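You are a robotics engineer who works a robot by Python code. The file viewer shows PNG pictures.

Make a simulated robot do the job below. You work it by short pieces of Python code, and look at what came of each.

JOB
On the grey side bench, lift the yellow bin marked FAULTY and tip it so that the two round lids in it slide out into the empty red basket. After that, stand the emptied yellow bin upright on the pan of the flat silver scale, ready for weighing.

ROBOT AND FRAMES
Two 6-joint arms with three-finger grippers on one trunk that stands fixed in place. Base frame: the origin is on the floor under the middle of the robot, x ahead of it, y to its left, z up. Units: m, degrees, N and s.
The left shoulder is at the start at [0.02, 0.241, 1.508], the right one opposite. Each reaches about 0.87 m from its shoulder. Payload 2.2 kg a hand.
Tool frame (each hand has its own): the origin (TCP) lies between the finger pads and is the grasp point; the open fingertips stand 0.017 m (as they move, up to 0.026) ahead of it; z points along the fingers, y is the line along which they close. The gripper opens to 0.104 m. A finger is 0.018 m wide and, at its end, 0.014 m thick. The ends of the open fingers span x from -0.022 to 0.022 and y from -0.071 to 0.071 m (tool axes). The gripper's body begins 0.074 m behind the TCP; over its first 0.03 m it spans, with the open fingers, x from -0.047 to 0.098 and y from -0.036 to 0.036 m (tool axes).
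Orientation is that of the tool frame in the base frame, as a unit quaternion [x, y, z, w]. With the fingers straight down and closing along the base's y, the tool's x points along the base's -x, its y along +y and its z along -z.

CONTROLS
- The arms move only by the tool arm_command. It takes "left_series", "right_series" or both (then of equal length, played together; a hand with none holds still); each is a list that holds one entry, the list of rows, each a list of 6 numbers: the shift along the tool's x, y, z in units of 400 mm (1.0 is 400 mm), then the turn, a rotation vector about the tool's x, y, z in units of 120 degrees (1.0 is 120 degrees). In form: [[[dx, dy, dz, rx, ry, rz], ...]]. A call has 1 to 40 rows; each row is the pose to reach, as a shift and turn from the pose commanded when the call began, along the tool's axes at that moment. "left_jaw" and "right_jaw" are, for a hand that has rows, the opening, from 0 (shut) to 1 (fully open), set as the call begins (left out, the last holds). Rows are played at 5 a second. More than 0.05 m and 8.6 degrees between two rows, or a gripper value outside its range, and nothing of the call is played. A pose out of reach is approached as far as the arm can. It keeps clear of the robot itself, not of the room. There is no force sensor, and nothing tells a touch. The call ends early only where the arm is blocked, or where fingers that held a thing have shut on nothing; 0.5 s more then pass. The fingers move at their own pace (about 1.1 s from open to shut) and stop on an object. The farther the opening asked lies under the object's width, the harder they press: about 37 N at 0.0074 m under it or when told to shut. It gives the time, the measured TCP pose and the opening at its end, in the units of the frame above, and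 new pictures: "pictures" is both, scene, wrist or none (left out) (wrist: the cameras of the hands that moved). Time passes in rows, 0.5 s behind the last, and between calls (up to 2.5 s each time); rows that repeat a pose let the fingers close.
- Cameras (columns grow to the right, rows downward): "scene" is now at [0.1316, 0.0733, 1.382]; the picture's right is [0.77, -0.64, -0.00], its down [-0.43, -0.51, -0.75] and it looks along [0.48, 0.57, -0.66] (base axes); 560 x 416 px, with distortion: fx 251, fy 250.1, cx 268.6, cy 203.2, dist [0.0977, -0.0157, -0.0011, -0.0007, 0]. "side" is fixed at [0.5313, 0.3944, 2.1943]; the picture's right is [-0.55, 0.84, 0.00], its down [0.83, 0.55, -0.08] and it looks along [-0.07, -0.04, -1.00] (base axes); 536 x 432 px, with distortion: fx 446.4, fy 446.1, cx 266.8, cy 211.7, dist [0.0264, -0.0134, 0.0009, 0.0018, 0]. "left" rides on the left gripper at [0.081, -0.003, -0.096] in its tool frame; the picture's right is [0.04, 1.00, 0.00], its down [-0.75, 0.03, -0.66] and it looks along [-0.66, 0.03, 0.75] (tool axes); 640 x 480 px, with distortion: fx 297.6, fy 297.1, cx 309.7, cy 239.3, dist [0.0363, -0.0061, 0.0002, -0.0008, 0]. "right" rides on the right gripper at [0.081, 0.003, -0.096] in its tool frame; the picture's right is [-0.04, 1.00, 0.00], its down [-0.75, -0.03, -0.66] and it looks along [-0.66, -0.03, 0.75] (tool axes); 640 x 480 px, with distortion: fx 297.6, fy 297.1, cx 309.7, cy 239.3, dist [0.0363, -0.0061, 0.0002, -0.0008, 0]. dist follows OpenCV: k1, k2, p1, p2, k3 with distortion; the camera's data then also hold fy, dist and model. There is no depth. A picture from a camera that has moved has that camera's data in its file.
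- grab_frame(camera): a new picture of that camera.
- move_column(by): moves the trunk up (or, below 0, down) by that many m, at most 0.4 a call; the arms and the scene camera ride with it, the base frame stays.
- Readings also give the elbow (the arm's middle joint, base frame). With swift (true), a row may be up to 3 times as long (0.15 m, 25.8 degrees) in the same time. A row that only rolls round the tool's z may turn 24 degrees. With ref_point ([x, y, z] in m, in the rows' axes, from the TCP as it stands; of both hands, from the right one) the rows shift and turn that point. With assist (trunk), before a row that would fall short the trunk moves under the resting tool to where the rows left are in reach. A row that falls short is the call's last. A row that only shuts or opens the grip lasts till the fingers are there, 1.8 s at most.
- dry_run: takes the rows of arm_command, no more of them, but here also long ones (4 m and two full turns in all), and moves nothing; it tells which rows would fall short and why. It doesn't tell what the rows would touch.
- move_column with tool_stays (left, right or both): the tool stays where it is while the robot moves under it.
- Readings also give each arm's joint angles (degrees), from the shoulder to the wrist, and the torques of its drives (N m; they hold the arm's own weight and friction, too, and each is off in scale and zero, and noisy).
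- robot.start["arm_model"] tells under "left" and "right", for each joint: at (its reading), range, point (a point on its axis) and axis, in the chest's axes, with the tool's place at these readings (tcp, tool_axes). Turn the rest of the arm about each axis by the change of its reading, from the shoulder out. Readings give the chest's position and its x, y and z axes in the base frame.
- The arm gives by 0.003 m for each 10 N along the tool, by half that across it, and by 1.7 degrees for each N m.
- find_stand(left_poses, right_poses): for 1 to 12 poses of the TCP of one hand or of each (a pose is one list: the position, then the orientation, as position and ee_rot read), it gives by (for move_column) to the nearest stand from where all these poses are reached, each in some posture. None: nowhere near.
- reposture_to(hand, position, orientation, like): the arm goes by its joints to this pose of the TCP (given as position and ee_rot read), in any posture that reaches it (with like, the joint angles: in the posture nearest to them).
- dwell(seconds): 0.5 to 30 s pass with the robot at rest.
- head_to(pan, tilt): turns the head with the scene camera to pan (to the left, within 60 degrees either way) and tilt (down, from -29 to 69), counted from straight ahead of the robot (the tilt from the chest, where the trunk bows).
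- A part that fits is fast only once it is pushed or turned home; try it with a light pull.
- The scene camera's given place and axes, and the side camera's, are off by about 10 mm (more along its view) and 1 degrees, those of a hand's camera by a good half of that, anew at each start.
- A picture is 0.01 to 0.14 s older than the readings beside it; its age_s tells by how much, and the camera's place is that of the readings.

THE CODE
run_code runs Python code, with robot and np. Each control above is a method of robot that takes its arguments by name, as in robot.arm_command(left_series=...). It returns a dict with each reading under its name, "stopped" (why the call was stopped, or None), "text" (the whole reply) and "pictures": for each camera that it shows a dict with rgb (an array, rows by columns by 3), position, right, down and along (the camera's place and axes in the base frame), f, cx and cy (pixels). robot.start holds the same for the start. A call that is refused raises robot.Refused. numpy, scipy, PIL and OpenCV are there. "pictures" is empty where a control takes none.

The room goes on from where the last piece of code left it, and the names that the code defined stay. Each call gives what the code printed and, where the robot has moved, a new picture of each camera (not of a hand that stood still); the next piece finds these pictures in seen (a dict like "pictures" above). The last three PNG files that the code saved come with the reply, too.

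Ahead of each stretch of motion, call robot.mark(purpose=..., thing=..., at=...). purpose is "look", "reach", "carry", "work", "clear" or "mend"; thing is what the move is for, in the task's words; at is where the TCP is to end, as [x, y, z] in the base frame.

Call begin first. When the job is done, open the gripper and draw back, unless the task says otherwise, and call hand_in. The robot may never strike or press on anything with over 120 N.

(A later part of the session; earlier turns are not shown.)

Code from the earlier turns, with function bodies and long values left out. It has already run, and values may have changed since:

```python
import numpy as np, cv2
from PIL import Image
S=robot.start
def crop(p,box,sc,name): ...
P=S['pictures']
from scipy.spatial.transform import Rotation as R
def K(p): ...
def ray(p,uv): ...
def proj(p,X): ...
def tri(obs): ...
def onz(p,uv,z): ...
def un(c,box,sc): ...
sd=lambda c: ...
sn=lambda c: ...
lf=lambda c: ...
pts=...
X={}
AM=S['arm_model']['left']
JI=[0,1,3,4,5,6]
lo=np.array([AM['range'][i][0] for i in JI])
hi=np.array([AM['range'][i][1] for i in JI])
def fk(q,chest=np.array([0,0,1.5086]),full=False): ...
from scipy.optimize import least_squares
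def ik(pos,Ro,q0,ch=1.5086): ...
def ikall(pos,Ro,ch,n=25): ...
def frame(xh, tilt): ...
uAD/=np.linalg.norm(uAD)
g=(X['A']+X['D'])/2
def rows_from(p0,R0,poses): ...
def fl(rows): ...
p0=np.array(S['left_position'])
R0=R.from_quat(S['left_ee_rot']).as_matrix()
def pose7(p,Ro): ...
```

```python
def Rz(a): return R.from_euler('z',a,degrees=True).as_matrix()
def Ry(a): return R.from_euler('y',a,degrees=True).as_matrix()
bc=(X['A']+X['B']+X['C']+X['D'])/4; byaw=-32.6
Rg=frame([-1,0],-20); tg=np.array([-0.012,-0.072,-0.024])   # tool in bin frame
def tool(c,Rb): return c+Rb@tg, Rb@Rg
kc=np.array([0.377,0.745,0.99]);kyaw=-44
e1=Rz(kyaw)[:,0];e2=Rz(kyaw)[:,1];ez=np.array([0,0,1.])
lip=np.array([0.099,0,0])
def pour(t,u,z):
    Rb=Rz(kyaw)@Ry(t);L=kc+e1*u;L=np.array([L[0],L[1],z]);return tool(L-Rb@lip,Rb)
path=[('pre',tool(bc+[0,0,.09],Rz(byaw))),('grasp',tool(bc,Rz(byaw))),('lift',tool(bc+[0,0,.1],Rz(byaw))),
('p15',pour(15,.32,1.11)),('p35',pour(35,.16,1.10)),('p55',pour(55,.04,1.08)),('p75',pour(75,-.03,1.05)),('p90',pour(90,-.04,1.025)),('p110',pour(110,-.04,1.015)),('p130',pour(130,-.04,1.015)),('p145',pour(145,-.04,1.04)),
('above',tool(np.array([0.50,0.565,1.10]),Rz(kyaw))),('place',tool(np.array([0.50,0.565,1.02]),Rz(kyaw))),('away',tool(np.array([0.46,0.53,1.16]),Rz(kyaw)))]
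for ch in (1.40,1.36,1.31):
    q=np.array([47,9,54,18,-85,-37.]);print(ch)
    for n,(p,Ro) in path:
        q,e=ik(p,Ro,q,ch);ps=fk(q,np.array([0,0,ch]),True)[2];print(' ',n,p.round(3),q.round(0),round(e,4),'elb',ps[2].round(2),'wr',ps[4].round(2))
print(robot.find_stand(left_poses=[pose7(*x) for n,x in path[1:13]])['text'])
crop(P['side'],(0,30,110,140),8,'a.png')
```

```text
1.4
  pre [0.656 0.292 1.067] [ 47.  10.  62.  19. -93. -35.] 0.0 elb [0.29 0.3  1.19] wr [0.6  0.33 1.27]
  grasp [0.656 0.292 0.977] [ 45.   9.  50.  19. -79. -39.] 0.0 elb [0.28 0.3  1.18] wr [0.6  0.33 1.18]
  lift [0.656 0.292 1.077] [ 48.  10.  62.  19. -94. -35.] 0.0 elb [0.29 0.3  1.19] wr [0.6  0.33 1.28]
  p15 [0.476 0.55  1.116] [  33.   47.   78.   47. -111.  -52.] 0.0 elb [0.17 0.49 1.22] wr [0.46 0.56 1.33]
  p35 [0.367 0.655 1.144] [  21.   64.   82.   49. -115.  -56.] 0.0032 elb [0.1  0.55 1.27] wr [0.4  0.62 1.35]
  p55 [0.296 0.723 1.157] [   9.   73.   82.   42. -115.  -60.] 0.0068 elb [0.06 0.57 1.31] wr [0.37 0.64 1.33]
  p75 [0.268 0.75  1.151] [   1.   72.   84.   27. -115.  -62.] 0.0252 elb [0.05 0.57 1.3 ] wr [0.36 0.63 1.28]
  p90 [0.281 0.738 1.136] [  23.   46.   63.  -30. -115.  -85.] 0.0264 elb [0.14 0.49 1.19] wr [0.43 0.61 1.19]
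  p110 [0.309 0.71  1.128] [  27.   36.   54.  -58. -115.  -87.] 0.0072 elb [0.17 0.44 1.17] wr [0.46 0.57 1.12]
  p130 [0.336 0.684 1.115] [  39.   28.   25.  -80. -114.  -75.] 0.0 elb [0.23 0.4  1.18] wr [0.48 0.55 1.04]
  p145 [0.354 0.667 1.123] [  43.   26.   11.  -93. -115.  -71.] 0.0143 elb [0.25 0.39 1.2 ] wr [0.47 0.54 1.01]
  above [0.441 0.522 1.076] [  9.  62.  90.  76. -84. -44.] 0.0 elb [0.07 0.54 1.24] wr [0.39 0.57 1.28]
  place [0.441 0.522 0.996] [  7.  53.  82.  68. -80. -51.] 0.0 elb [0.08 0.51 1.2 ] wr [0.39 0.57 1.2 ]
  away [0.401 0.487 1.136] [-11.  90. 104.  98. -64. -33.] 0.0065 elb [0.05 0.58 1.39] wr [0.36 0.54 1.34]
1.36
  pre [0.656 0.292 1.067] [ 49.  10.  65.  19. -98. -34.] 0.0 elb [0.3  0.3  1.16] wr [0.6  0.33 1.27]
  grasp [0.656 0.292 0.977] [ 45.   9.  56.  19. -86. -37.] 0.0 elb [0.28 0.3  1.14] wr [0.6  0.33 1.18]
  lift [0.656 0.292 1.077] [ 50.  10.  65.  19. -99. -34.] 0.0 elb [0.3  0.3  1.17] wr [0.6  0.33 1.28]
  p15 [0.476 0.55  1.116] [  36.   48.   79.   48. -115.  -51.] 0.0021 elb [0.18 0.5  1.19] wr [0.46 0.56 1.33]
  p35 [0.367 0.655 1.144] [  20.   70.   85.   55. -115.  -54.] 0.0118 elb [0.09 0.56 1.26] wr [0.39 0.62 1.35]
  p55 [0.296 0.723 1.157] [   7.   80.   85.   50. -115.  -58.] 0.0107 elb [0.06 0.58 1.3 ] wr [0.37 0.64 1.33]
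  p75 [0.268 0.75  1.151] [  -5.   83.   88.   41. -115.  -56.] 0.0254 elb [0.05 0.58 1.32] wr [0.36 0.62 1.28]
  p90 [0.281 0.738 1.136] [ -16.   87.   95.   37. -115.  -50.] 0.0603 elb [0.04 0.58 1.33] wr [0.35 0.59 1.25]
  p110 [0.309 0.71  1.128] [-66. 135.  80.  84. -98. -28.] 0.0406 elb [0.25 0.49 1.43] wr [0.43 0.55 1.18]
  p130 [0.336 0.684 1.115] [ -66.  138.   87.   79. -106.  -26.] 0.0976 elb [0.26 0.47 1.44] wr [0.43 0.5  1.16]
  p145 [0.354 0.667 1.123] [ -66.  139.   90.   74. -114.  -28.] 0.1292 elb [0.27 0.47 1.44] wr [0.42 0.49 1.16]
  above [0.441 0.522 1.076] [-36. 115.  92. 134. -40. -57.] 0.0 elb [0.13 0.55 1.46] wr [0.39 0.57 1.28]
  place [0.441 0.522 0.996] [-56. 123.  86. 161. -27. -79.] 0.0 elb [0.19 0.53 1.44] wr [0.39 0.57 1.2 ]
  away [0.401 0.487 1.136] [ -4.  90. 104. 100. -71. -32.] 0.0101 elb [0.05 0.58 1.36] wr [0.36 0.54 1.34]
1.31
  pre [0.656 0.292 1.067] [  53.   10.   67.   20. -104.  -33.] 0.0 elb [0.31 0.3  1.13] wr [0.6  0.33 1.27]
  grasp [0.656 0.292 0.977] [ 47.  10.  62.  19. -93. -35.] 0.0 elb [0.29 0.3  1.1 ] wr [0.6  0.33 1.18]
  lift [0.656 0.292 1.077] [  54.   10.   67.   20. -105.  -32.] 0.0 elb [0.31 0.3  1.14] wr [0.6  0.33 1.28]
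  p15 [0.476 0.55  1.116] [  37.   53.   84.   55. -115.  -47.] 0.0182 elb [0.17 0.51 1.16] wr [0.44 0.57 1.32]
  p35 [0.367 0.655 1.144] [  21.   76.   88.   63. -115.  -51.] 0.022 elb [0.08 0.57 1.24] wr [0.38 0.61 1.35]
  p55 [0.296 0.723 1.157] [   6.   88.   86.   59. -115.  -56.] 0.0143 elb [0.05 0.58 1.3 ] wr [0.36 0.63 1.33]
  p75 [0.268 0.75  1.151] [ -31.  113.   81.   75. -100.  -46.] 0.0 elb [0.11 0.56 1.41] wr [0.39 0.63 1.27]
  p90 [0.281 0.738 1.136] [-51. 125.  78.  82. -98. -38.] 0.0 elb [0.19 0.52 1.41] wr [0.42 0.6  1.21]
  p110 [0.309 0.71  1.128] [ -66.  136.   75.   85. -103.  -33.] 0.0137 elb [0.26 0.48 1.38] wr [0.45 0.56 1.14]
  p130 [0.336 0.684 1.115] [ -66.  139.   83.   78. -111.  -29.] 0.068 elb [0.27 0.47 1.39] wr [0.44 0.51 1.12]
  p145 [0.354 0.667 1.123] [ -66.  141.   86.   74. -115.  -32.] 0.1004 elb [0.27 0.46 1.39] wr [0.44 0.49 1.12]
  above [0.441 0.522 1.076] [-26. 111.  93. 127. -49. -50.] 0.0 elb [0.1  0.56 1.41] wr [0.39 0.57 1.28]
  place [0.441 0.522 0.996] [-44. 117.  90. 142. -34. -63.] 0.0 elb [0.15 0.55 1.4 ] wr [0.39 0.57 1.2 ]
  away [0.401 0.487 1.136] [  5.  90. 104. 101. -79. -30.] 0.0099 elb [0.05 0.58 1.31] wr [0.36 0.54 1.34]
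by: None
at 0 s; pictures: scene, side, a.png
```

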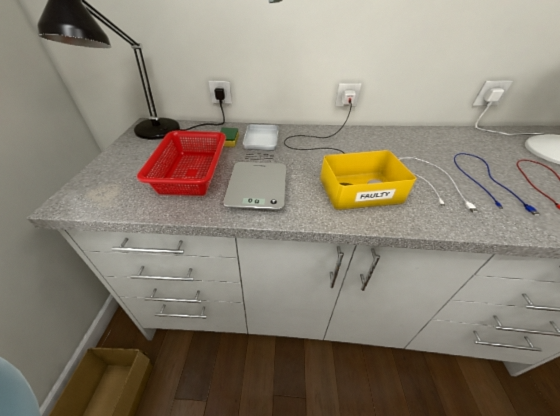

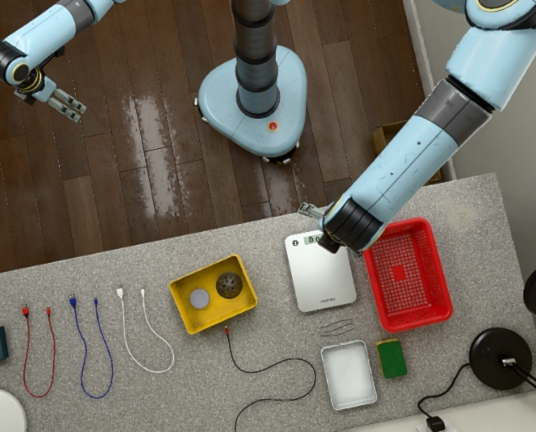

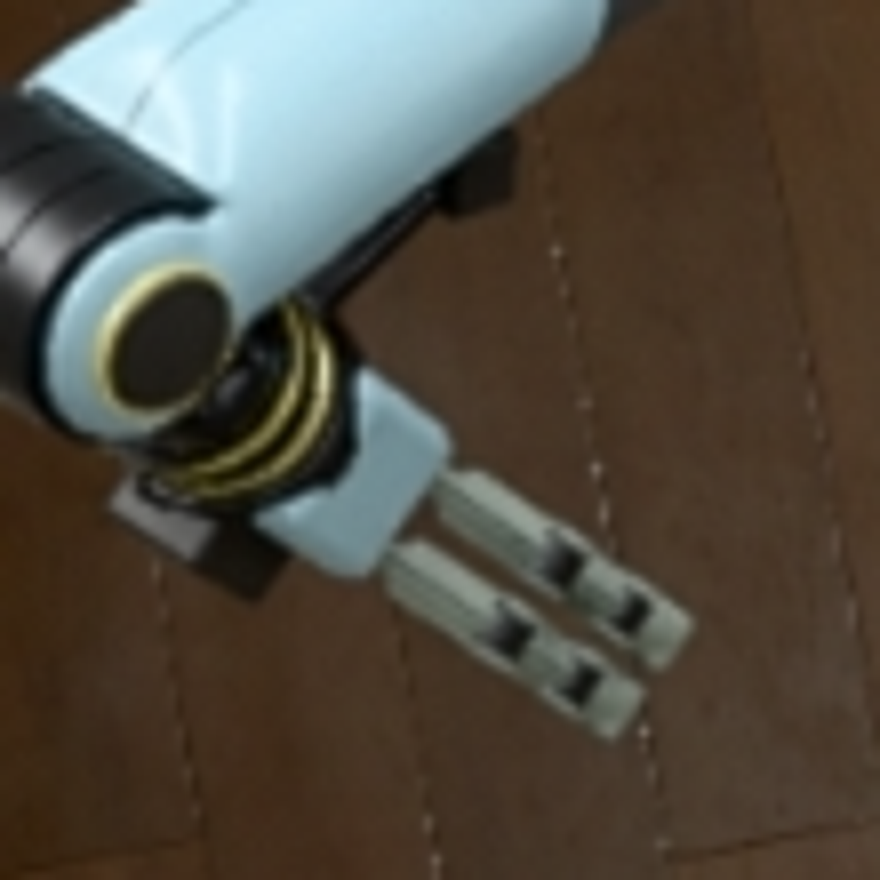

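```python
def pour2(t,yaw,u,z,v=0):
    Rb=Rz(yaw)@Ry(t);L=kc+Rz(yaw)[:,0]*u+e2*v;L=np.array([L[0],L[1],z]);return tool(L-Rb@lip,Rb)
for ch in (1.44,1.40):
  print('chest',ch,'grasp',ik(*tool(bc,Rz(byaw)),np.array([47,9,54,18,-85,-37.]),ch))
  for yaw in (-60,-75,-90,-110,-134):
    q=np.array([33,47,78,47,-105,-52.]);print(' yaw',yaw)
    for t,u,z in ((55,.03,1.08),(75,-.02,1.05),(90,-.035,1.025),(110,-.035,1.015),(130,-.035,1.015),(145,-.035,1.04)):
        p,Ro=pour2(t,yaw,u,z)
        q,e=ik(p,Ro,q,ch);ps=fk(q,np.array([0,0,ch]),True)[2];print('   ',t,p.round(3),q.round(0),round(e,4),'elb',ps[2].round(2),'wr',ps[4].round(2))
```

```text
chest 1.44 grasp (array([ 45.5868,   8.5646,  40.7469,  19.1599, -71.3768, -41.6364]), np.float64(6.539474803190081e-12))
 yaw -60
    55 [0.288 0.755 1.157] [ -7.  81.  83.  50. -96. -67.] 0.0 elb [0.04 0.58 1.38] wr [0.35 0.65 1.33]
    75 [0.279 0.771 1.151] [   2.   64.   81.   12. -107.  -76.] 0.0 elb [0.06 0.55 1.29] wr [0.37 0.62 1.27]
    90 [0.285 0.76  1.136] [   7.   51.   77.  -18. -108.  -82.] 0.0 elb [0.08 0.51 1.23] wr [0.38 0.59 1.21]
    110 [0.305 0.726 1.128] [  13.   37.   67.  -52. -106.  -84.] 0.0 elb [0.11 0.45 1.18] wr [0.41 0.54 1.13]
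    130 [0.324 0.693 1.115] [  21.   28.   46.  -78. -105.  -75.] 0.0 elb [0.16 0.4  1.17] wr [0.42 0.52 1.04]
    145 [0.336 0.672 1.123] [  30.   26.   23.  -94. -109.  -65.] 0.0 elb [0.2  0.39 1.19] wr [0.42 0.52 1.  ]
 yaw -75
    55 [0.294 0.778 1.157] [-19.  90.  81.  58. -80. -74.] 0.01 elb [0.05 0.58 1.43] wr [0.34 0.66 1.33]
    75 [0.289 0.796 1.151] [-13.  76.  86.  24. -90. -73.] 0.0 elb [0.03 0.57 1.36] wr [0.33 0.63 1.27]
    90 [0.292 0.783 1.136] [ -5.  60.  84.  -8. -97. -79.] 0.0 elb [0.04 0.54 1.27] wr [0.34 0.59 1.21]
    110 [0.302 0.745 1.128] [  0.  43.  79. -45. -97. -82.] 0.0 elb [0.05 0.48 1.19] wr [0.36 0.54 1.13]
    130 [0.312 0.709 1.115] [  6.  33.  63. -75. -96. -75.] 0.0 elb [0.08 0.43 1.16] wr [0.36 0.52 1.04]
    145 [0.318 0.686 1.123] [  11.   29.   51.  -93. -100.  -68.] 0.0 elb [0.1  0.41 1.15] wr [0.36 0.52 1.  ]
 yaw -90
    55 [0.305 0.798 1.157] [-20.  90.  78.  57. -71. -89.] 0.02 elb [0.05 0.58 1.43] wr [0.33 0.68 1.33]
    75 [0.305 0.817 1.151] [-30.  90.  85.  32. -71. -67.] 0.0085 elb [0.05 0.58 1.43] wr [0.32 0.64 1.27]
    90 [0.305 0.804 1.136] [-19.  71.  88.   0. -82. -72.] 0.0 elb [0.01 0.57 1.33] wr [0.3  0.6  1.21]
    110 [0.305 0.765 1.128] [-12.  52.  86. -39. -87. -75.] 0.0 elb [0.01 0.51 1.23] wr [0.3  0.55 1.13]
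    130 [0.305 0.727 1.115] [ -6.  38.  73. -72. -87. -68.] 0.0 elb [0.02 0.45 1.17] wr [0.3  0.53 1.04]
    145 [0.305 0.703 1.123] [ -1.  34.  62. -91. -91. -61.] 0.0 elb [0.04 0.43 1.15] wr [0.3  0.53 1.  ]
 yaw -110
    55 [0.328 0.82  1.157] [ -20.   90.   71.   64.  -57. -114.] 0.0259 elb [0.05 0.58 1.43] wr [0.32 0.72 1.33]
    75 [0.334 0.837 1.151] [-32.  90.  79.  27. -51. -77.] 0.0236 elb [0.05 0.58 1.42] wr [0.3  0.67 1.26]
    90 [0.33  0.825 1.136] [-44.  90.  86.   2. -59. -50.] 0.0069 elb [0.04 0.58 1.42] wr [0.27 0.64 1.2 ]
    110 [0.316 0.788 1.128] [-28.  64.  88. -36. -71. -59.] 0.0 elb [-0.03  0.55  1.29] wr [0.24 0.59 1.13]
    130 [0.303 0.753 1.115] [-19.  46.  76. -72. -74. -52.] 0.0 elb [-0.03  0.49  1.21] wr [0.23 0.57 1.04]
    145 [0.295 0.73  1.123] [-13.  41.  66. -92. -82. -43.] 0.0 elb [-0.01  0.46  1.18] wr [0.24 0.57 1.  ]
 yaw -134
    55 [0.362 0.833 1.157] [ -21.   90.   63.   85.  -41. -154.] 0.0171 elb [0.05 0.58 1.43] wr [0.3  0.76 1.33]
    75 [0.375 0.847 1.151] [-35.  90.  68.  31. -19. -96.] 0.025 elb [0.04 0.58 1.42] wr [0.28 0.73 1.26]
    90 [0.366 0.837 1.136] [-49.  90.  75. -29. -35. -31.] 0.0146 elb [0.04 0.58 1.42] wr [0.24 0.69 1.19]
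    110 [0.339 0.809 1.128] [-41.  74.  79. -55. -52. -29.] 0.0 elb [-0.02  0.57  1.35] wr [0.19 0.66 1.13]
    130 [0.313 0.782 1.115] [-26.  54.  67. -89. -61. -21.] 0.0 elb [-0.04  0.52  1.24] wr [0.17 0.64 1.04]
    145 [0.296 0.765 1.123] [ -16.   47.   55. -106.  -74.  -12.] 0.0 elb [-0.02  0.49  1.21] wr [0.18 0.64 1.  ]
chest 1.4 grasp (array([ 44.6034,   9.047 ,  49.7238,  18.9752, -79.0202, -39.1617]), np.float64(1.9478055176713514e-11))
 yaw -60
    55 [0.288 0.755 1.157] [-12.  90.  83.  60. -94. -64.] 0.0035 elb [0.05 0.58 1.39] wr [0.35 0.65 1.33]
    75 [0.279 0.771 1.151] [-42. 110.  85.  65. -83. -45.] 0.0 elb [0.12 0.56 1.47] wr [0.37 0.62 1.27]
    90 [0.285 0.76  1.136] [-62. 124.  82.  70. -82. -32.] 0.0 elb [0.2  0.53 1.46] wr [0.38 0.59 1.21]
    110 [0.305 0.726 1.128] [-66. 130.  89.  66. -92. -22.] 0.0431 elb [0.23 0.51 1.46] wr [0.38 0.53 1.18]
    130 [0.324 0.693 1.115] [ -66.  132.   95.   63. -102.  -19.] 0.101 elb [0.24 0.49 1.47] wr [0.37 0.5  1.18]
    145 [0.336 0.672 1.123] [ -66.  134.   98.   59. -111.  -21.] 0.1336 elb [0.25 0.49 1.47] wr [0.37 0.48 1.17]
 yaw -75
    55 [0.294 0.778 1.157] [-13.  90.  81.  57. -87. -79.] 0.0174 elb [0.05 0.58 1.39] wr [0.35 0.67 1.33]
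    75 [0.289 0.796 1.151] [-22.  90.  87.  38. -88. -65.] 0.0043 elb [0.05 0.58 1.39] wr [0.34 0.63 1.27]
    90 [0.292 0.783 1.136] [  -8.   67.   89.   -1. -100.  -78.] 0.0 elb [0.03 0.56 1.26] wr [0.34 0.59 1.21]
    110 [0.302 0.745 1.128] [  -1.   48.   85.  -41. -101.  -86.] 0.0 elb [0.05 0.5  1.17] wr [0.36 0.54 1.13]
    130 [0.312 0.709 1.115] [  3.  36.  73. -72. -98. -81.] 0.0 elb [0.07 0.44 1.13] wr [0.36 0.52 1.04]
    145 [0.318 0.686 1.123] [   6.   33.   63.  -90. -100.  -76.] 0.0 elb [0.08 0.43 1.12] wr [0.36 0.52 1.  ]
 yaw -90
    55 [0.305 0.798 1.157] [-13.  90.  77.  58. -78. -94.] 0.0276 elb [0.05 0.58 1.39] wr [0.34 0.69 1.33]
    75 [0.305 0.817 1.151] [-24.  90.  85.  34. -77. -74.] 0.0212 elb [0.05 0.58 1.39] wr [0.33 0.64 1.26]
    90 [0.305 0.804 1.136] [-34.  90.  92.  17. -81. -57.] 0.0028 elb [0.04 0.58 1.38] wr [0.31 0.6  1.21]
    110 [0.305 0.765 1.128] [-66. 116.  95.  26. -92. -22.] 0.0115 elb [0.17 0.55 1.43] wr [0.3  0.55 1.14]
    130 [0.305 0.727 1.115] [ -66.  113.  102.   15. -106.  -22.] 0.0671 elb [0.15 0.56 1.43] wr [0.27 0.52 1.13]
    145 [0.305 0.703 1.123] [ -66.  110.  104.    5. -115.  -27.] 0.0985 elb [0.14 0.56 1.42] wr [0.25 0.52 1.13]
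 yaw -110
    55 [0.328 0.82  1.157] [ -12.   90.   70.   64.  -65. -119.] 0.0335 elb [0.05 0.58 1.39] wr [0.33 0.72 1.33]
    75 [0.334 0.837 1.151] [-25.  90.  79.  32. -58. -86.] 0.0379 elb [0.05 0.58 1.39] wr [0.32 0.67 1.26]
    90 [0.33  0.825 1.136] [-38.  90.  87.   5. -64. -57.] 0.0263 elb [0.04 0.58 1.38] wr [0.29 0.63 1.19]
    110 [0.316 0.788 1.128] [-41.  81.  94. -22. -79. -48.] 0.0 elb [0.01 0.58 1.34] wr [0.24 0.59 1.13]
    130 [0.303 0.753 1.115] [-24.  54.  85. -64. -79. -55.] 0.0 elb [-0.04  0.52  1.2 ] wr [0.23 0.57 1.04]
    145 [0.295 0.73  1.123] [-18.  46.  76. -85. -83. -49.] 0.0 elb [-0.03  0.49  1.17] wr [0.24 0.57 1.  ]
 yaw -134
    55 [0.362 0.833 1.157] [ -13.   90.   61.   84.  -50. -157.] 0.0249 elb [0.05 0.58 1.39] wr [0.31 0.76 1.34]
    75 [0.375 0.847 1.151] [ -26.   90.   67.   50.  -26. -119.] 0.0419 elb [0.05 0.58 1.39] wr [0.3  0.74 1.27]
    90 [0.366 0.837 1.136] [-44.  90.  75. -25. -36. -37.] 0.0385 elb [0.04 0.58 1.38] wr [0.25 0.69 1.17]
    110 [0.339 0.809 1.128] [-58.  90.  82. -42. -65. -18.] 0.0128 elb [0.04 0.58 1.37] wr [0.2  0.66 1.11]
    130 [0.313 0.782 1.115] [-35.  63.  76. -77. -66. -25.] 0.0 elb [-0.05  0.55  1.25] wr [0.17 0.64 1.04]
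    145 [0.296 0.765 1.123] [-25.  53.  67. -95. -75. -19.] 0.0 elb [-0.04  0.52  1.2 ] wr [0.18 0.64 1.  ]
at 0 s; pictures: none, as the robot has not moved
```

```python
Rg=frame([-1,0],-23); tg=np.array([-0.02,-0.072,-0.024])
pg,Rgr=tool(bc,Rz(byaw))
pre=pg+np.array([0,0,0.16])-Rz(byaw)[:,0]*0.02
q0=np.array([S['left_joint angles'][i] for i in JI])
q1,e=ik(pre,Rgr,np.array([47,9,54,18,-85,-37.]));print(pre,q1,e)
for s in np.linspace(0,1,11):
    p,Ro,ps=fk(q0+(q1-q0)*s,full=True);print(round(s,1),p.round(3),Ro[:,2].round(2),'elb',ps[2].round(2),'wr',ps[4].round(2))
print(ik(pg,Rgr,q1,1.449))
```

```text
[0.6329 0.307  1.1368] [ 38.8903  12.987   67.6835  24.3883 -88.5227 -35.8214] 9.175456881934417e-13
0.0 [0.436 0.479 1.366] [ 0.  0. -1.] elb [0.15 0.48 1.72] wr [0.44 0.48 1.58]
0.1 [0.434 0.536 1.369] [ 0.11 -0.01 -0.99] elb [0.11 0.53 1.68] wr [0.41 0.54 1.58]
0.2 [0.429 0.584 1.355] [ 0.2  -0.01 -0.98] elb [0.07 0.56 1.62] wr [0.39 0.59 1.56]
0.3 [0.427 0.618 1.327] [ 0.27 -0.01 -0.96] elb [0.05 0.58 1.56] wr [0.37 0.62 1.53]
0.4 [0.432 0.636 1.286] [ 0.32 -0.02 -0.95] elb [0.05 0.58 1.49] wr [0.36 0.64 1.49]
0.5 [0.447 0.633 1.239] [ 0.36 -0.04 -0.93] elb [0.06 0.57 1.42] wr [0.37 0.64 1.44]
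0.6 [0.472 0.607 1.192] [ 0.37 -0.07 -0.93] elb [0.09 0.54 1.36] wr [0.39 0.62 1.39]
0.7 [0.508 0.56  1.153] [ 0.37 -0.1  -0.92] elb [0.12 0.5  1.31] wr [0.43 0.58 1.35]
0.8 [0.551 0.491 1.128] [ 0.37 -0.14 -0.92] elb [0.17 0.45 1.28] wr [0.47 0.52 1.32]
0.9 [0.595 0.406 1.121] [ 0.35 -0.18 -0.92] elb [0.21 0.39 1.26] wr [0.52 0.44 1.32]
1.0 [0.633 0.307 1.137] [ 0.33 -0.21 -0.92] elb [0.25 0.32 1.27] wr [0.56 0.35 1.33]
(array([ 41.8104,   9.7461,  44.9564,  22.6273, -69.764 , -42.6173]), np.float64(5.501923748989455e-11))
at 0 s; pictures: none, as the robot has not moved
```

```python
robot.mark(purpose="reach",thing="yellow bin marked FAULTY",at=[float(x) for x in pg])
r=robot.reposture_to(hand='left',position=[float(x) for x in pre],orientation=[float(x) for x in R.from_matrix(Rgr).as_quat()],like=[float(q1[0]),float(q1[1]),0.0,*map(float,q1[2:])])
print(r['text'])
V1=robot.grab_frame(camera='left');r1=r
if not r['stopped'] and np.linalg.norm(np.array(r['left_position'])-pre)<0.01:
    r=robot.move_column(by=-0.06);print(r['text'])
Image.fromarray(V1['pictures']['left']['rgb']).save('a.png')
```

```text
clock: 4.4
left_position: [0.6319, 0.3078, 1.1362]
left_ee_rot: [0.275, 0.94, -0.055, 0.192]
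left_opening: 0.1039
left_joint angles: [38.7, 13.0, 0.0, 68.2, 24.4, -88.7, -35.7]
left_joint torques: [19.8, 3.46, 0.06, 8.56, 0.37, 0.64, -0.04]
left_elbow: [0.2509, 0.3184, 1.2652]
right_position: [0.5153, -0.2406, 1.1162]
right_ee_rot: [0.0, 1.0, 0.0, 0.0]
right_opening: 0.1039
right_joint angles: [29.3, 0.0, 0.0, 85.6, 0.0, -114.9, 0.0]
right_joint torques: [24.13, 0.09, 1.66, 9.44, 0.04, 0.01, -0.33]
right_elbow: [0.2112, -0.2433, 1.2262]
trunk travel left (down, up): [-0.7, 0.042]
chest position: [-0.0001, 0.0002, 1.5083]
chest axes: [[1.0, 0.0, -0.0008], [0.0, 1.0, -0.0002], [0.0008, 0.0002, 1.0]]
head pan, tilt: [50.1, 41.5]
clock: 5.7
left_position: [0.6338, 0.3073, 1.077]
left_ee_rot: [0.275, 0.94, -0.055, 0.192]
left_opening: 0.1039
left_joint angles: [38.8, 13.1, 0.0, 68.2, 24.4, -88.7, -35.7]
left_joint torques: [19.59, 3.17, -0.49, 8.41, 0.24, 0.64, -0.14]
left_elbow: [0.2522, 0.3172, 1.2061]
right_position: [0.5162, -0.2413, 1.0574]
right_ee_rot: [0.0, 1.0, 0.0, 0.0]
right_opening: 0.1039
right_joint angles: [29.5, 0.0, 0.0, 85.6, 0.0, -114.9, 0.0]
right_joint torques: [22.88, -1.26, 1.3, 8.9, -0.09, 0.14, -0.39]
right_elbow: [0.2157, -0.2429, 1.1646]
trunk travel left (down, up): [-0.64, 0.102]
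chest position: [0.001, -0.0002, 1.4481]
chest axes: [[1.0, 0.0, -0.0025], [0.0, 1.0, -0.0001], [0.0025, 0.0001, 1.0]]
head pan, tilt: [50.1, 41.5]
at 6 s; pictures: scene, right, left, side, a.png
```

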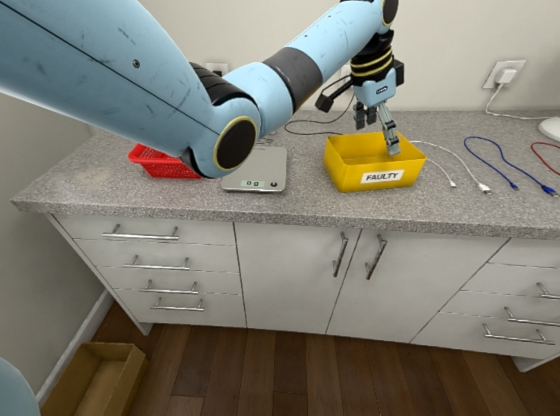

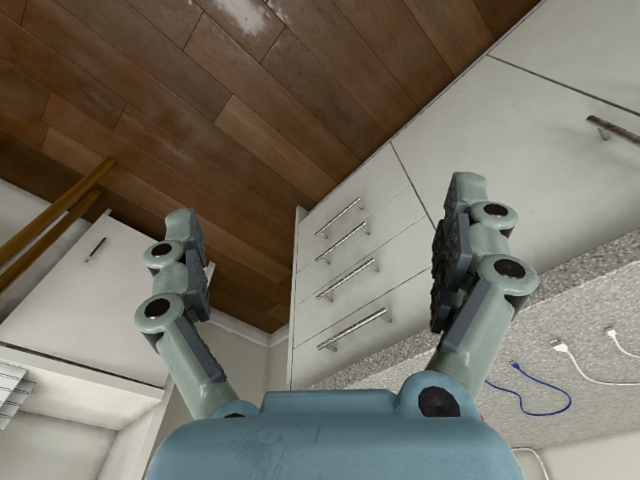

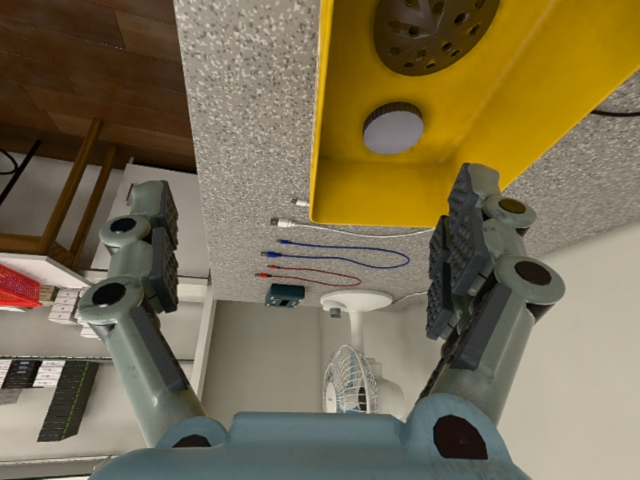

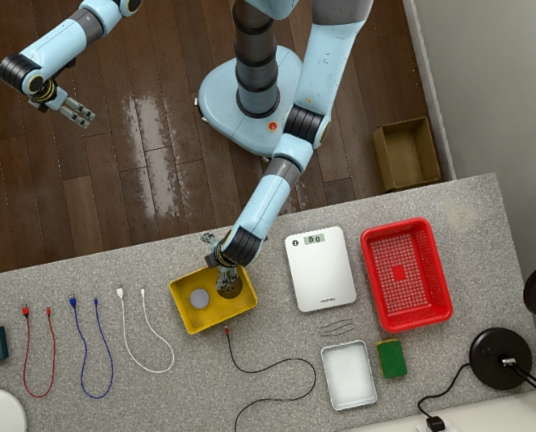

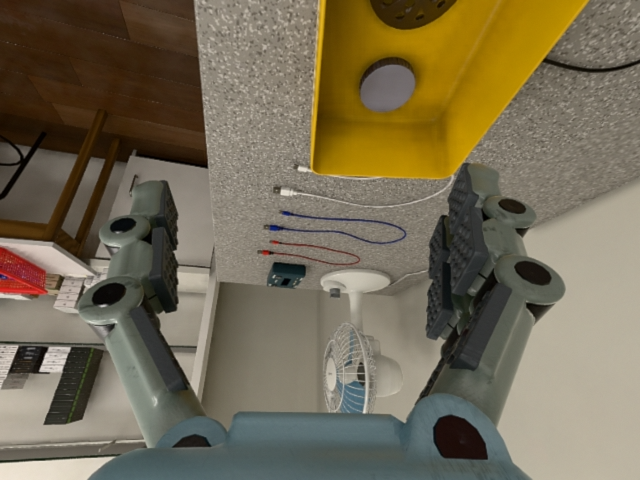

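```python
P2=dict(seen);L1=V1['pictures']['left'];r2=r
crop(L1,(240,0,600,280),4,'a.png')
crop(P2['left'],(240,0,640,300),4,'b.png')
crop(P2['side'],(270,205,470,345),7,'c.png')
```

```text
at 6 s; pictures: a.png, b.png, c.png
```

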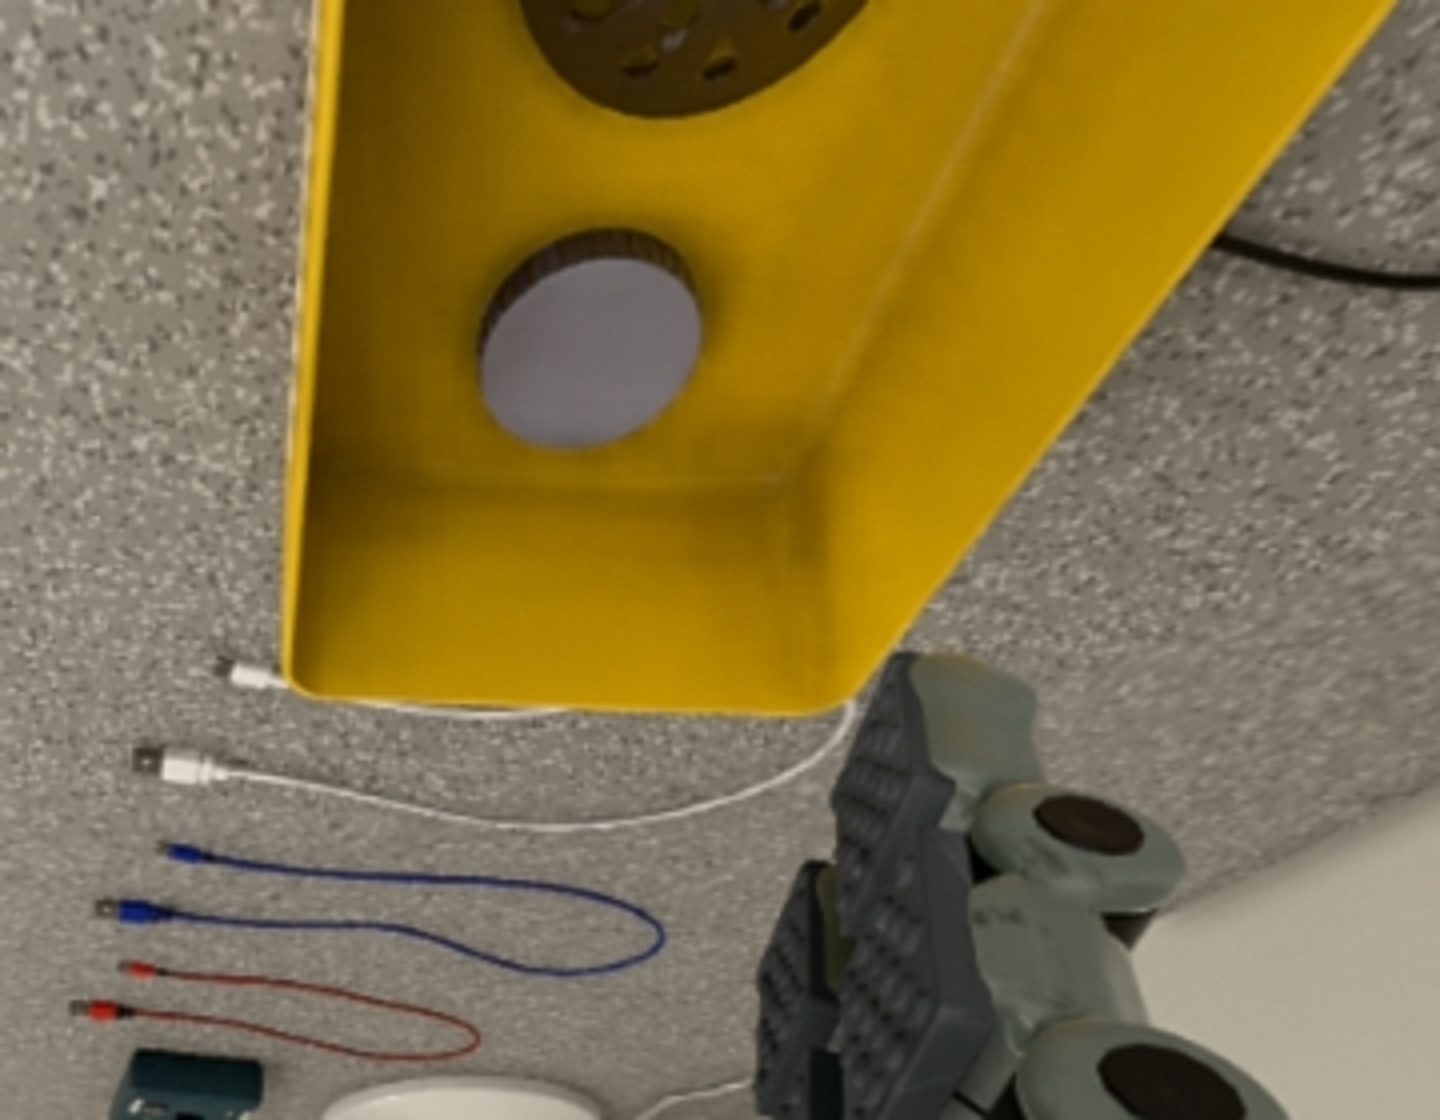

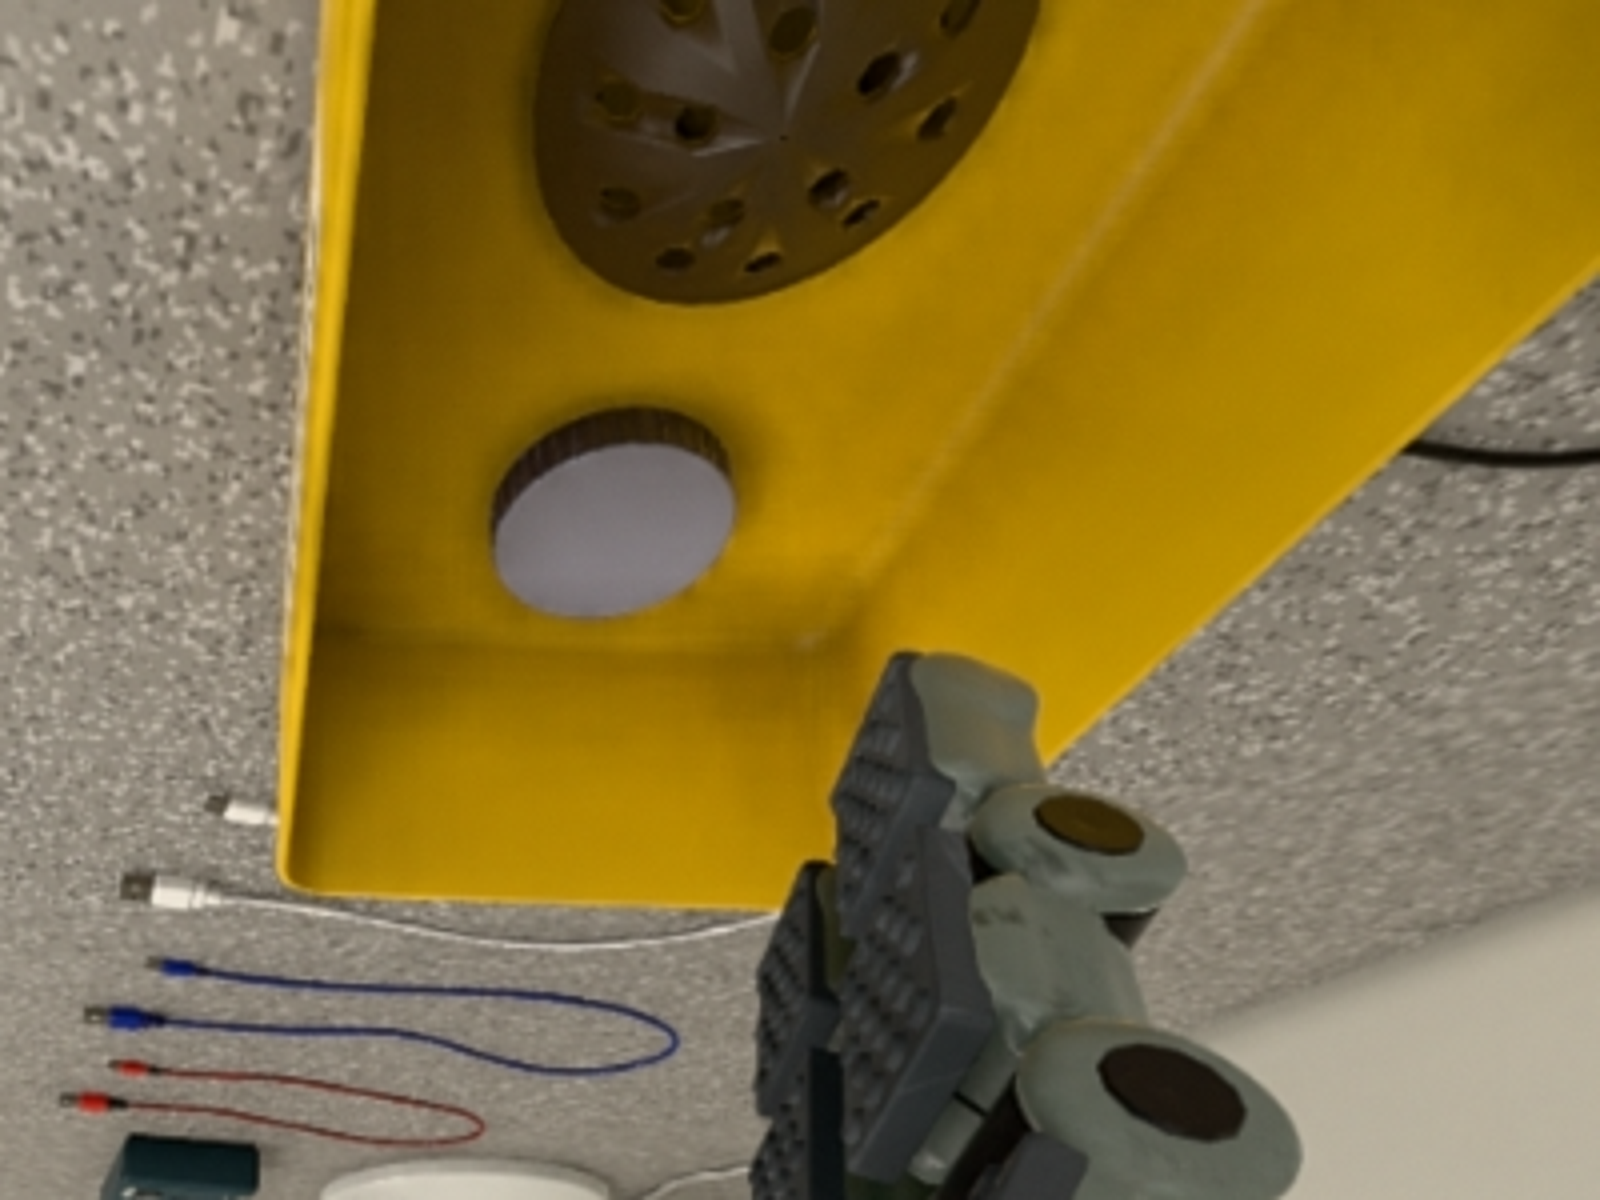

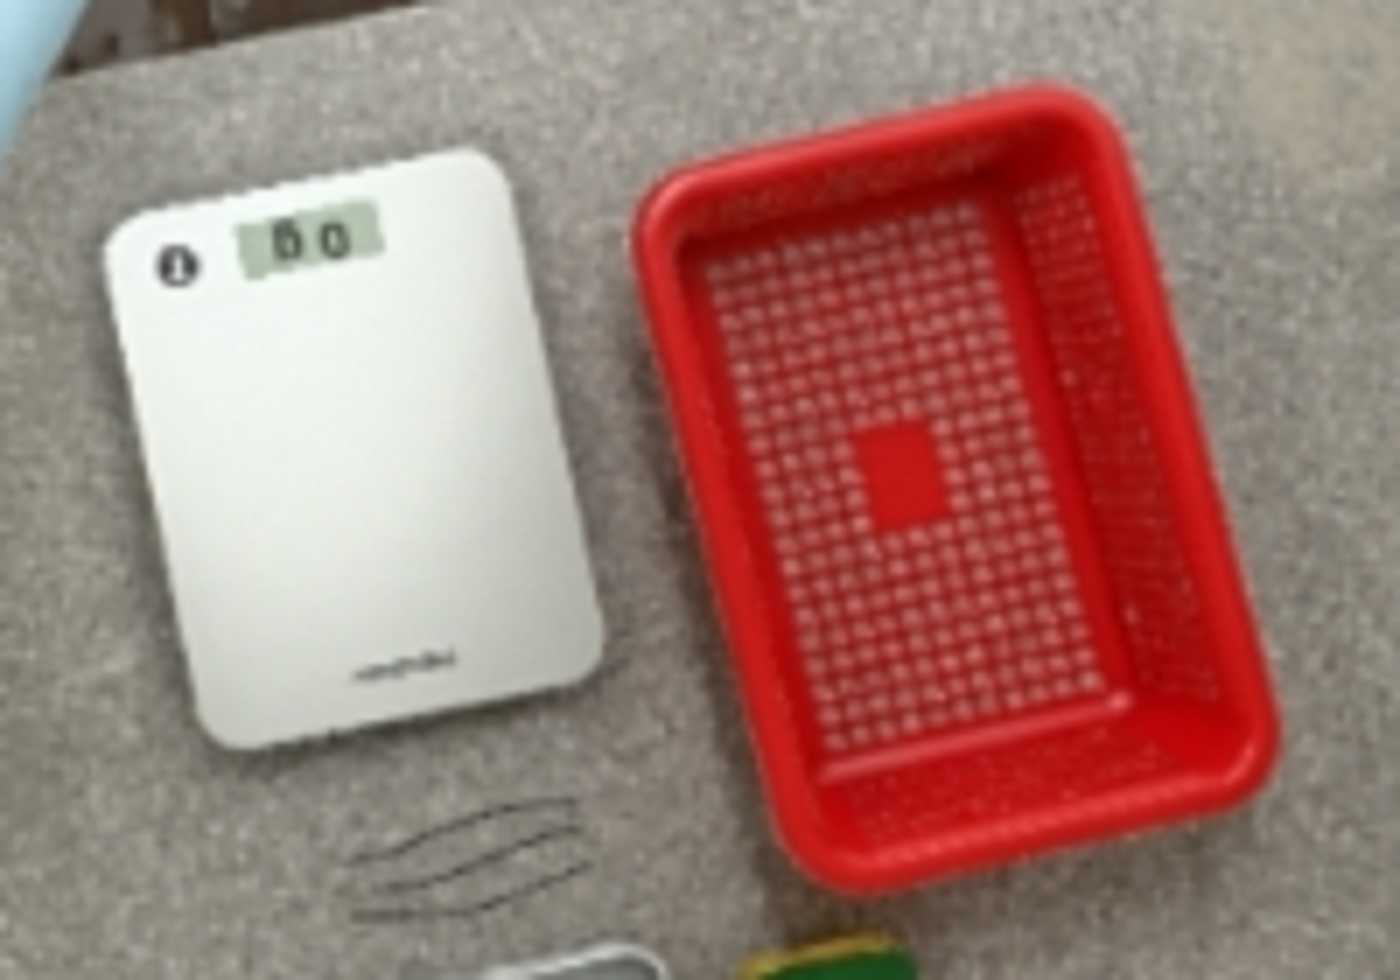

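```python
views={'sd':(P['side'],'side'),'sn':(P['scene'],'scene'),'l0':(P['left'],'left'),'l1':(L1,'left'),'l2':(P2['left'],'left'),'sn2':(P2['scene'],'scene')}
sdA=lambda c:('sd',un(c,(160,240),10)); snA=lambda c:('sn',un(c,(310,140),10)); l0A=lambda c:('l0',un(c,(170,130),8))
sdB=lambda c:('sd',un(c,(150,200),4)); snB=lambda c:('sn',un(c,(120,110),4)); l0B=lambda c:('l0',un(c,(160,0),3))
sdC=lambda c:('sd',un(c,(270,205),7))
l1=lambda c:('l1',un(c,(240,0),4)); l2=lambda c:('l2',un(c,(240,0),4))
obs={
'A':[sdA((765,155)),snA((315,460)),l0A((415,238))],
'B':[sdA((960,640)),snA((150,163)),l0A((993,558))],
'C':[sdA((297,935)),snA((785,103)),l0A((615,1027)),l1((838,705))],
'D':[sdA((97,440)),snA((1062,385)),l0A((105,797)),l1((293,687)),l2((288,880))],
'lid1':[sdA((397,587)),l0A((495,647)),l1((592,353)),l2((615,531))],
'lid2':[sdA((692,452)),l2((785,137))],
'button':[sdC((178,265)),snB((614,367)),l0B((408,215)),('sn2',(274,184))],
'logo':[sdC((405,665)),snB((557,223)),l0B((686,388))],
'zero':[sdC((334,240)),snB((520,362)),l0B((507,117))],
'plug':[sdA((668,910)),l0A((915,733))],
'bk_botfar_l':[sdC((1122,703)),snB((248,175)),l0B((1260,92))],
'bk_ctr':[sdC((902,476)),snB((288,252))],
'wbig':[('sd',(120,293)),('sn',(470.5,205.5)),l1((190,767)),l2((180,893))],
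'wsm':[('sd',(142.5,292.5)),('sn',(441.5,201.5)),l1((252,676)),l2((245,812))],
'bbig':[('sd',(73,301.5)),('sn',(530.5,208.5)),l1((138,911)),l2((127,1018))],
'bsm':[('sd',(96,301)),('sn',(498,203.5)),l1((185,853)),l2((177,967))],
'rbig':[('sd',(26,312)),l1((102,1009)),l2((93,1102))],
}
def adj(p,d):
    M=np.stack([p['right'],p['down'],p['along']],1);q=dict(p)
    q['position']=np.array(p['position'])+M@d[:3];M2=M@R.from_rotvec(d[3:]).as_matrix()
    q['right'],q['down'],q['along']=M2.T;return q
cams=['side','scene','left']
def ba():
    names=list(obs)
    x0=np.r_[np.zeros(18),np.concatenate([tri([(views[v][0],uv) for v,uv in obs[n]])[0] for n in names])]
    sig=np.r_[[.006,.006,.012,.01,.01,.01]*2,[.0035,.0035,.006,.006,.006,.006]]
    def f(x):
        vs={v:adj(p,x[6*cams.index(c):][:6]) for v,(p,c) in views.items()};Y=dict(zip(names,x[18:].reshape(-1,3)))
        res=[x[:18]/sig]
        for n in names:
            for v,uv in obs[n]:res.append((proj(vs[v],Y[n])[0]-uv)/0.6)
        z=np.array([Y[k][2] for k in 'ABCD']);res.append((z-z.mean())/0.0007)
        z=np.array([Y[k][2] for k in ('button','logo','zero')]);res.append((z-z.mean())/0.001)
        z=np.array([Y[k][2] for k in ('plug','wbig','wsm','bbig','bsm','rbig','bk_ctr')]);res.append((z-z.mean())/0.0015)
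        return np.concatenate(res)
    s=least_squares(f,x0,loss='soft_l1',f_scale=2)
    return {c:s.x[6*i:6*i+6] for i,c in enumerate(cams)},dict(zip(names,s.x[18:].reshape(-1,3))),s
D,Y,s=ba();print(D,np.sqrt(np.mean(s.fun**2)),np.abs(s.fun).max())
for k,v in Y.items():print(k,v)
for a,b in ('AB','BC','DC','AD'):print(a,b,np.linalg.norm(Y[a]-Y[b]),np.degrees(np.arctan2(*(Y[b]-Y[a])[1::-1])))
SD=adj(P['side'],D['side']);SN=adj(P['scene'],D['scene']);L0=adj(P['left'],D['left'])
zs=Y['logo'][2]
sc=[onz(SD,sdC(c)[1],zs) for c in ((97,220),(497,138),(613,675),(205,758))];print('scale',sc,np.mean(sc,0))
for nm,o in (('far_r',[(SD,sdC((815,875))[1]),(SN,snB((415,92))[1]),(L0,l0B((1008,388))[1])]),('far_l',[(SD,sdC((1265,775))[1]),(SN,snB((205,88))[1])]),('near_l',[(SD,sdC((1095,100))[1]),(SN,snB((75,272))[1])]),('near_r',[(SD,sdC((648,195))[1]),(SN,snB((352,280))[1])])):print(nm,tri(o))
```

```text
{'side': array([ 0.0011,  0.0032, -0.0094, -0.003 ,  0.0022, -0.0075]), 'scene': array([ 0.0023, -0.0003,  0.0024, -0.0041,  0.0033,  0.0106]), 'left': array([ 0.0004, -0.0005,  0.0065, -0.0081,  0.0049, -0.0065])} 0.5517950447432205 2.4949915452605373
A [0.5984 0.3397 0.9903]
B [0.6745 0.4597 0.9901]
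C [0.8361 0.3579 0.9901]
D [0.7588 0.2366 0.99  ]
lid1 [0.7585 0.3223 0.9196]
lid2 [0.6796 0.3699 0.9309]
button [0.477  0.4591 0.9259]
logo [0.5598 0.6251 0.9257]
zero [0.4323 0.507  0.9256]
plug [0.7924 0.4358 0.9075]
bk_botfar_l [0.4107 0.876  0.9129]
bk_ctr [0.383  0.7549 0.9077]
wbig [0.8734 0.1216 0.908 ]
wsm [0.836  0.1745 0.908 ]
bbig [0.9672 0.026  0.9076]
bsm [0.9301 0.0806 0.9079]
rbig [ 1.0626 -0.0694  0.9073]
A B 0.14213791355837374 57.61815658838449
B C 0.1909318540150409 -32.21723683526146
D C 0.143822665333258 57.51869417175418
A D 0.1906849936526717 -32.72319770398342
scale [array([0.4792, 0.4225, 0.9257]), array([0.3606, 0.5399, 0.9257]), array([0.5166, 0.6961, 0.9257]), array([0.6354, 0.5777, 0.9257])] [0.498  0.5591 0.9257]
far_r (array([0.5357, 0.7837, 0.9839]), [0.0038, 0.003, 0.0062])
far_l (array([0.4091, 0.9107, 0.9817]), [0.0016, 0.0016])
near_l (array([0.2276, 0.719 , 0.9801]), [0.0016, 0.0016])
near_r (array([0.3574, 0.5925, 0.9832]), [0.0034, 0.0034])
at 6 s; pictures: none, as the robot has not moved
```

```python
bc=np.mean([Y[k] for k in 'ABCD'],0);byaw=-32.5
for p,cs in ((P2['left'],((355,0),(331,300),(293,750))),(L1,((331,0),(314,300),(293,600)))):
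    for nm,pp in (('raw',p),('adj',adj(p,D['left']))):
        print(nm,[ (Rz(byaw).T@(onz(pp,un(c,(240,0),4),bc[2])-bc)).round(4) for c in cs])
print(bc,'tcp in bin',Rz(byaw).T@(np.array(r['left_position'])-bc))
print('tcp proj',proj(P2['left'],np.array(r['left_position'])),proj(adj(P2['left'],D['left']),np.array(r['left_position'])))
```

```text
raw [array([-0.0925, -0.0748,  0.    ]), array([-0.06  , -0.0748,  0.    ]), array([ 0.0366, -0.0753,  0.    ])]
adj [array([-0.0871, -0.0743,  0.    ]), array([-0.055 , -0.0741,  0.    ]), array([ 0.041 , -0.0739,  0.    ])]
raw [array([-0.0637, -0.0745,  0.    ]), array([-0.0178, -0.0742,  0.    ]), array([ 0.0585, -0.0746,  0.    ])]
adj [array([-0.0577, -0.074 ,  0.    ]), array([-0.012 , -0.0734,  0.    ]), array([ 0.0641, -0.0732,  0.    ])]
[0.7169 0.3485 0.9901] tcp in bin [-0.048  -0.0794  0.0869]
tcp proj [[310.3998 236.3123]] [[308.0066 234.8634]]
at 6 s; pictures: none, as the robot has not moved
```

```python
tg=np.array([-0.02,-0.074,-0.024])
pg,Rgr=tool(bc,Rz(byaw))
from scipy.spatial.transform import Slerp
def meas(r): return np.array(r['left_position']),R.from_quat(r['left_ee_rot']).as_matrix()
def ease(n): 
    s=np.arange(1,n+1)/n;return s*s*(3-2*s)
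def brief(r):
    for k in ('stopped','clock','left_position','left_ee_rot','left_opening','left_joint angles','left_joint torques','chest position'):print(k,r[k])
cp,cR=meas(r)
sl=Slerp([0,1],R.from_matrix([cR,Rgr]))
poses=[]
for s in ease(7):
    h=min(1,s*1.5);p=cp+(pg-cp)*np.array([1-(1-s)**2,1-(1-s)**2,s]);poses.append((p,sl(h).as_matrix()))
rows=fl(rows_from(cp,cR,poses))
d=robot.dry_run(left_series=rows);print(d['text'])
if 'fall short' not in d['text']:
    robot.mark(purpose="reach",thing="yellow bin marked FAULTY",at=[float(x) for x in pg])
    r=robot.arm_command(left_series=rows,left_jaw=0.38);brief(r);print(pg)
```

```text
every row is in reach
stopped None
clock 7.7
left_position [0.6562, 0.2955, 0.9646]
left_ee_rot [0.276, 0.941, -0.057, 0.189]
left_opening 0.0385
left_joint angles [44.5, 9.4, 0.0, 38.6, 22.8, -66.4, -44.3]
left_joint torques [21.22, 2.64, -0.71, 8.66, 0.34, 0.43, -0.03]
chest position [0.0011, -0.0003, 1.4481]
[0.6603 0.2968 0.9661]
at 8 s; pictures: scene, left, side
```

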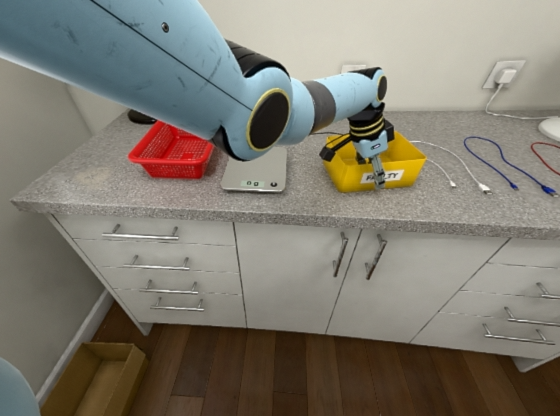

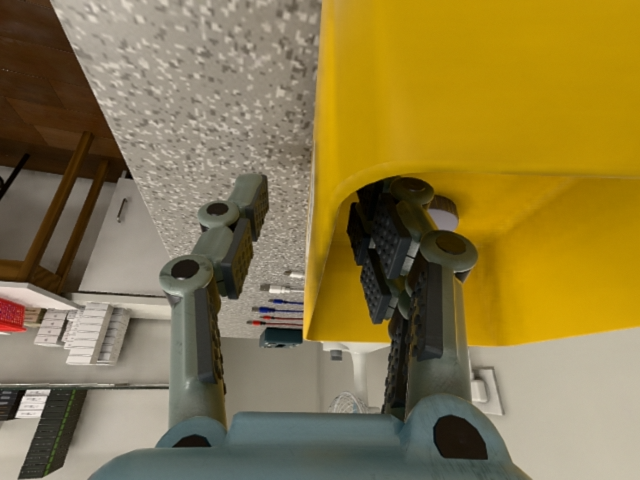

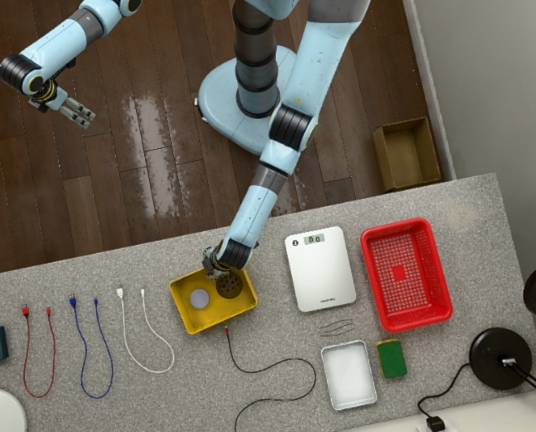

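```python
r=robot.arm_command(left_series=[[[0,0.002/0.4,0,0,0,0]]*3],left_jaw=0.0);brief(r)
```

```text
stopped None
clock 8.3
left_position [0.6601, 0.2982, 0.9656]
left_ee_rot [0.276, 0.941, -0.057, 0.189]
left_opening 0.0038
left_joint angles [45.5, 9.6, 0.0, 36.8, 22.9, -65.8, -44.8]
left_joint torques [21.26, 2.66, -0.25, 8.42, 0.34, 0.53, -0.05]
chest position [0.0012, -0.0002, 1.4481]
at 8 s; pictures: scene, left, side
```

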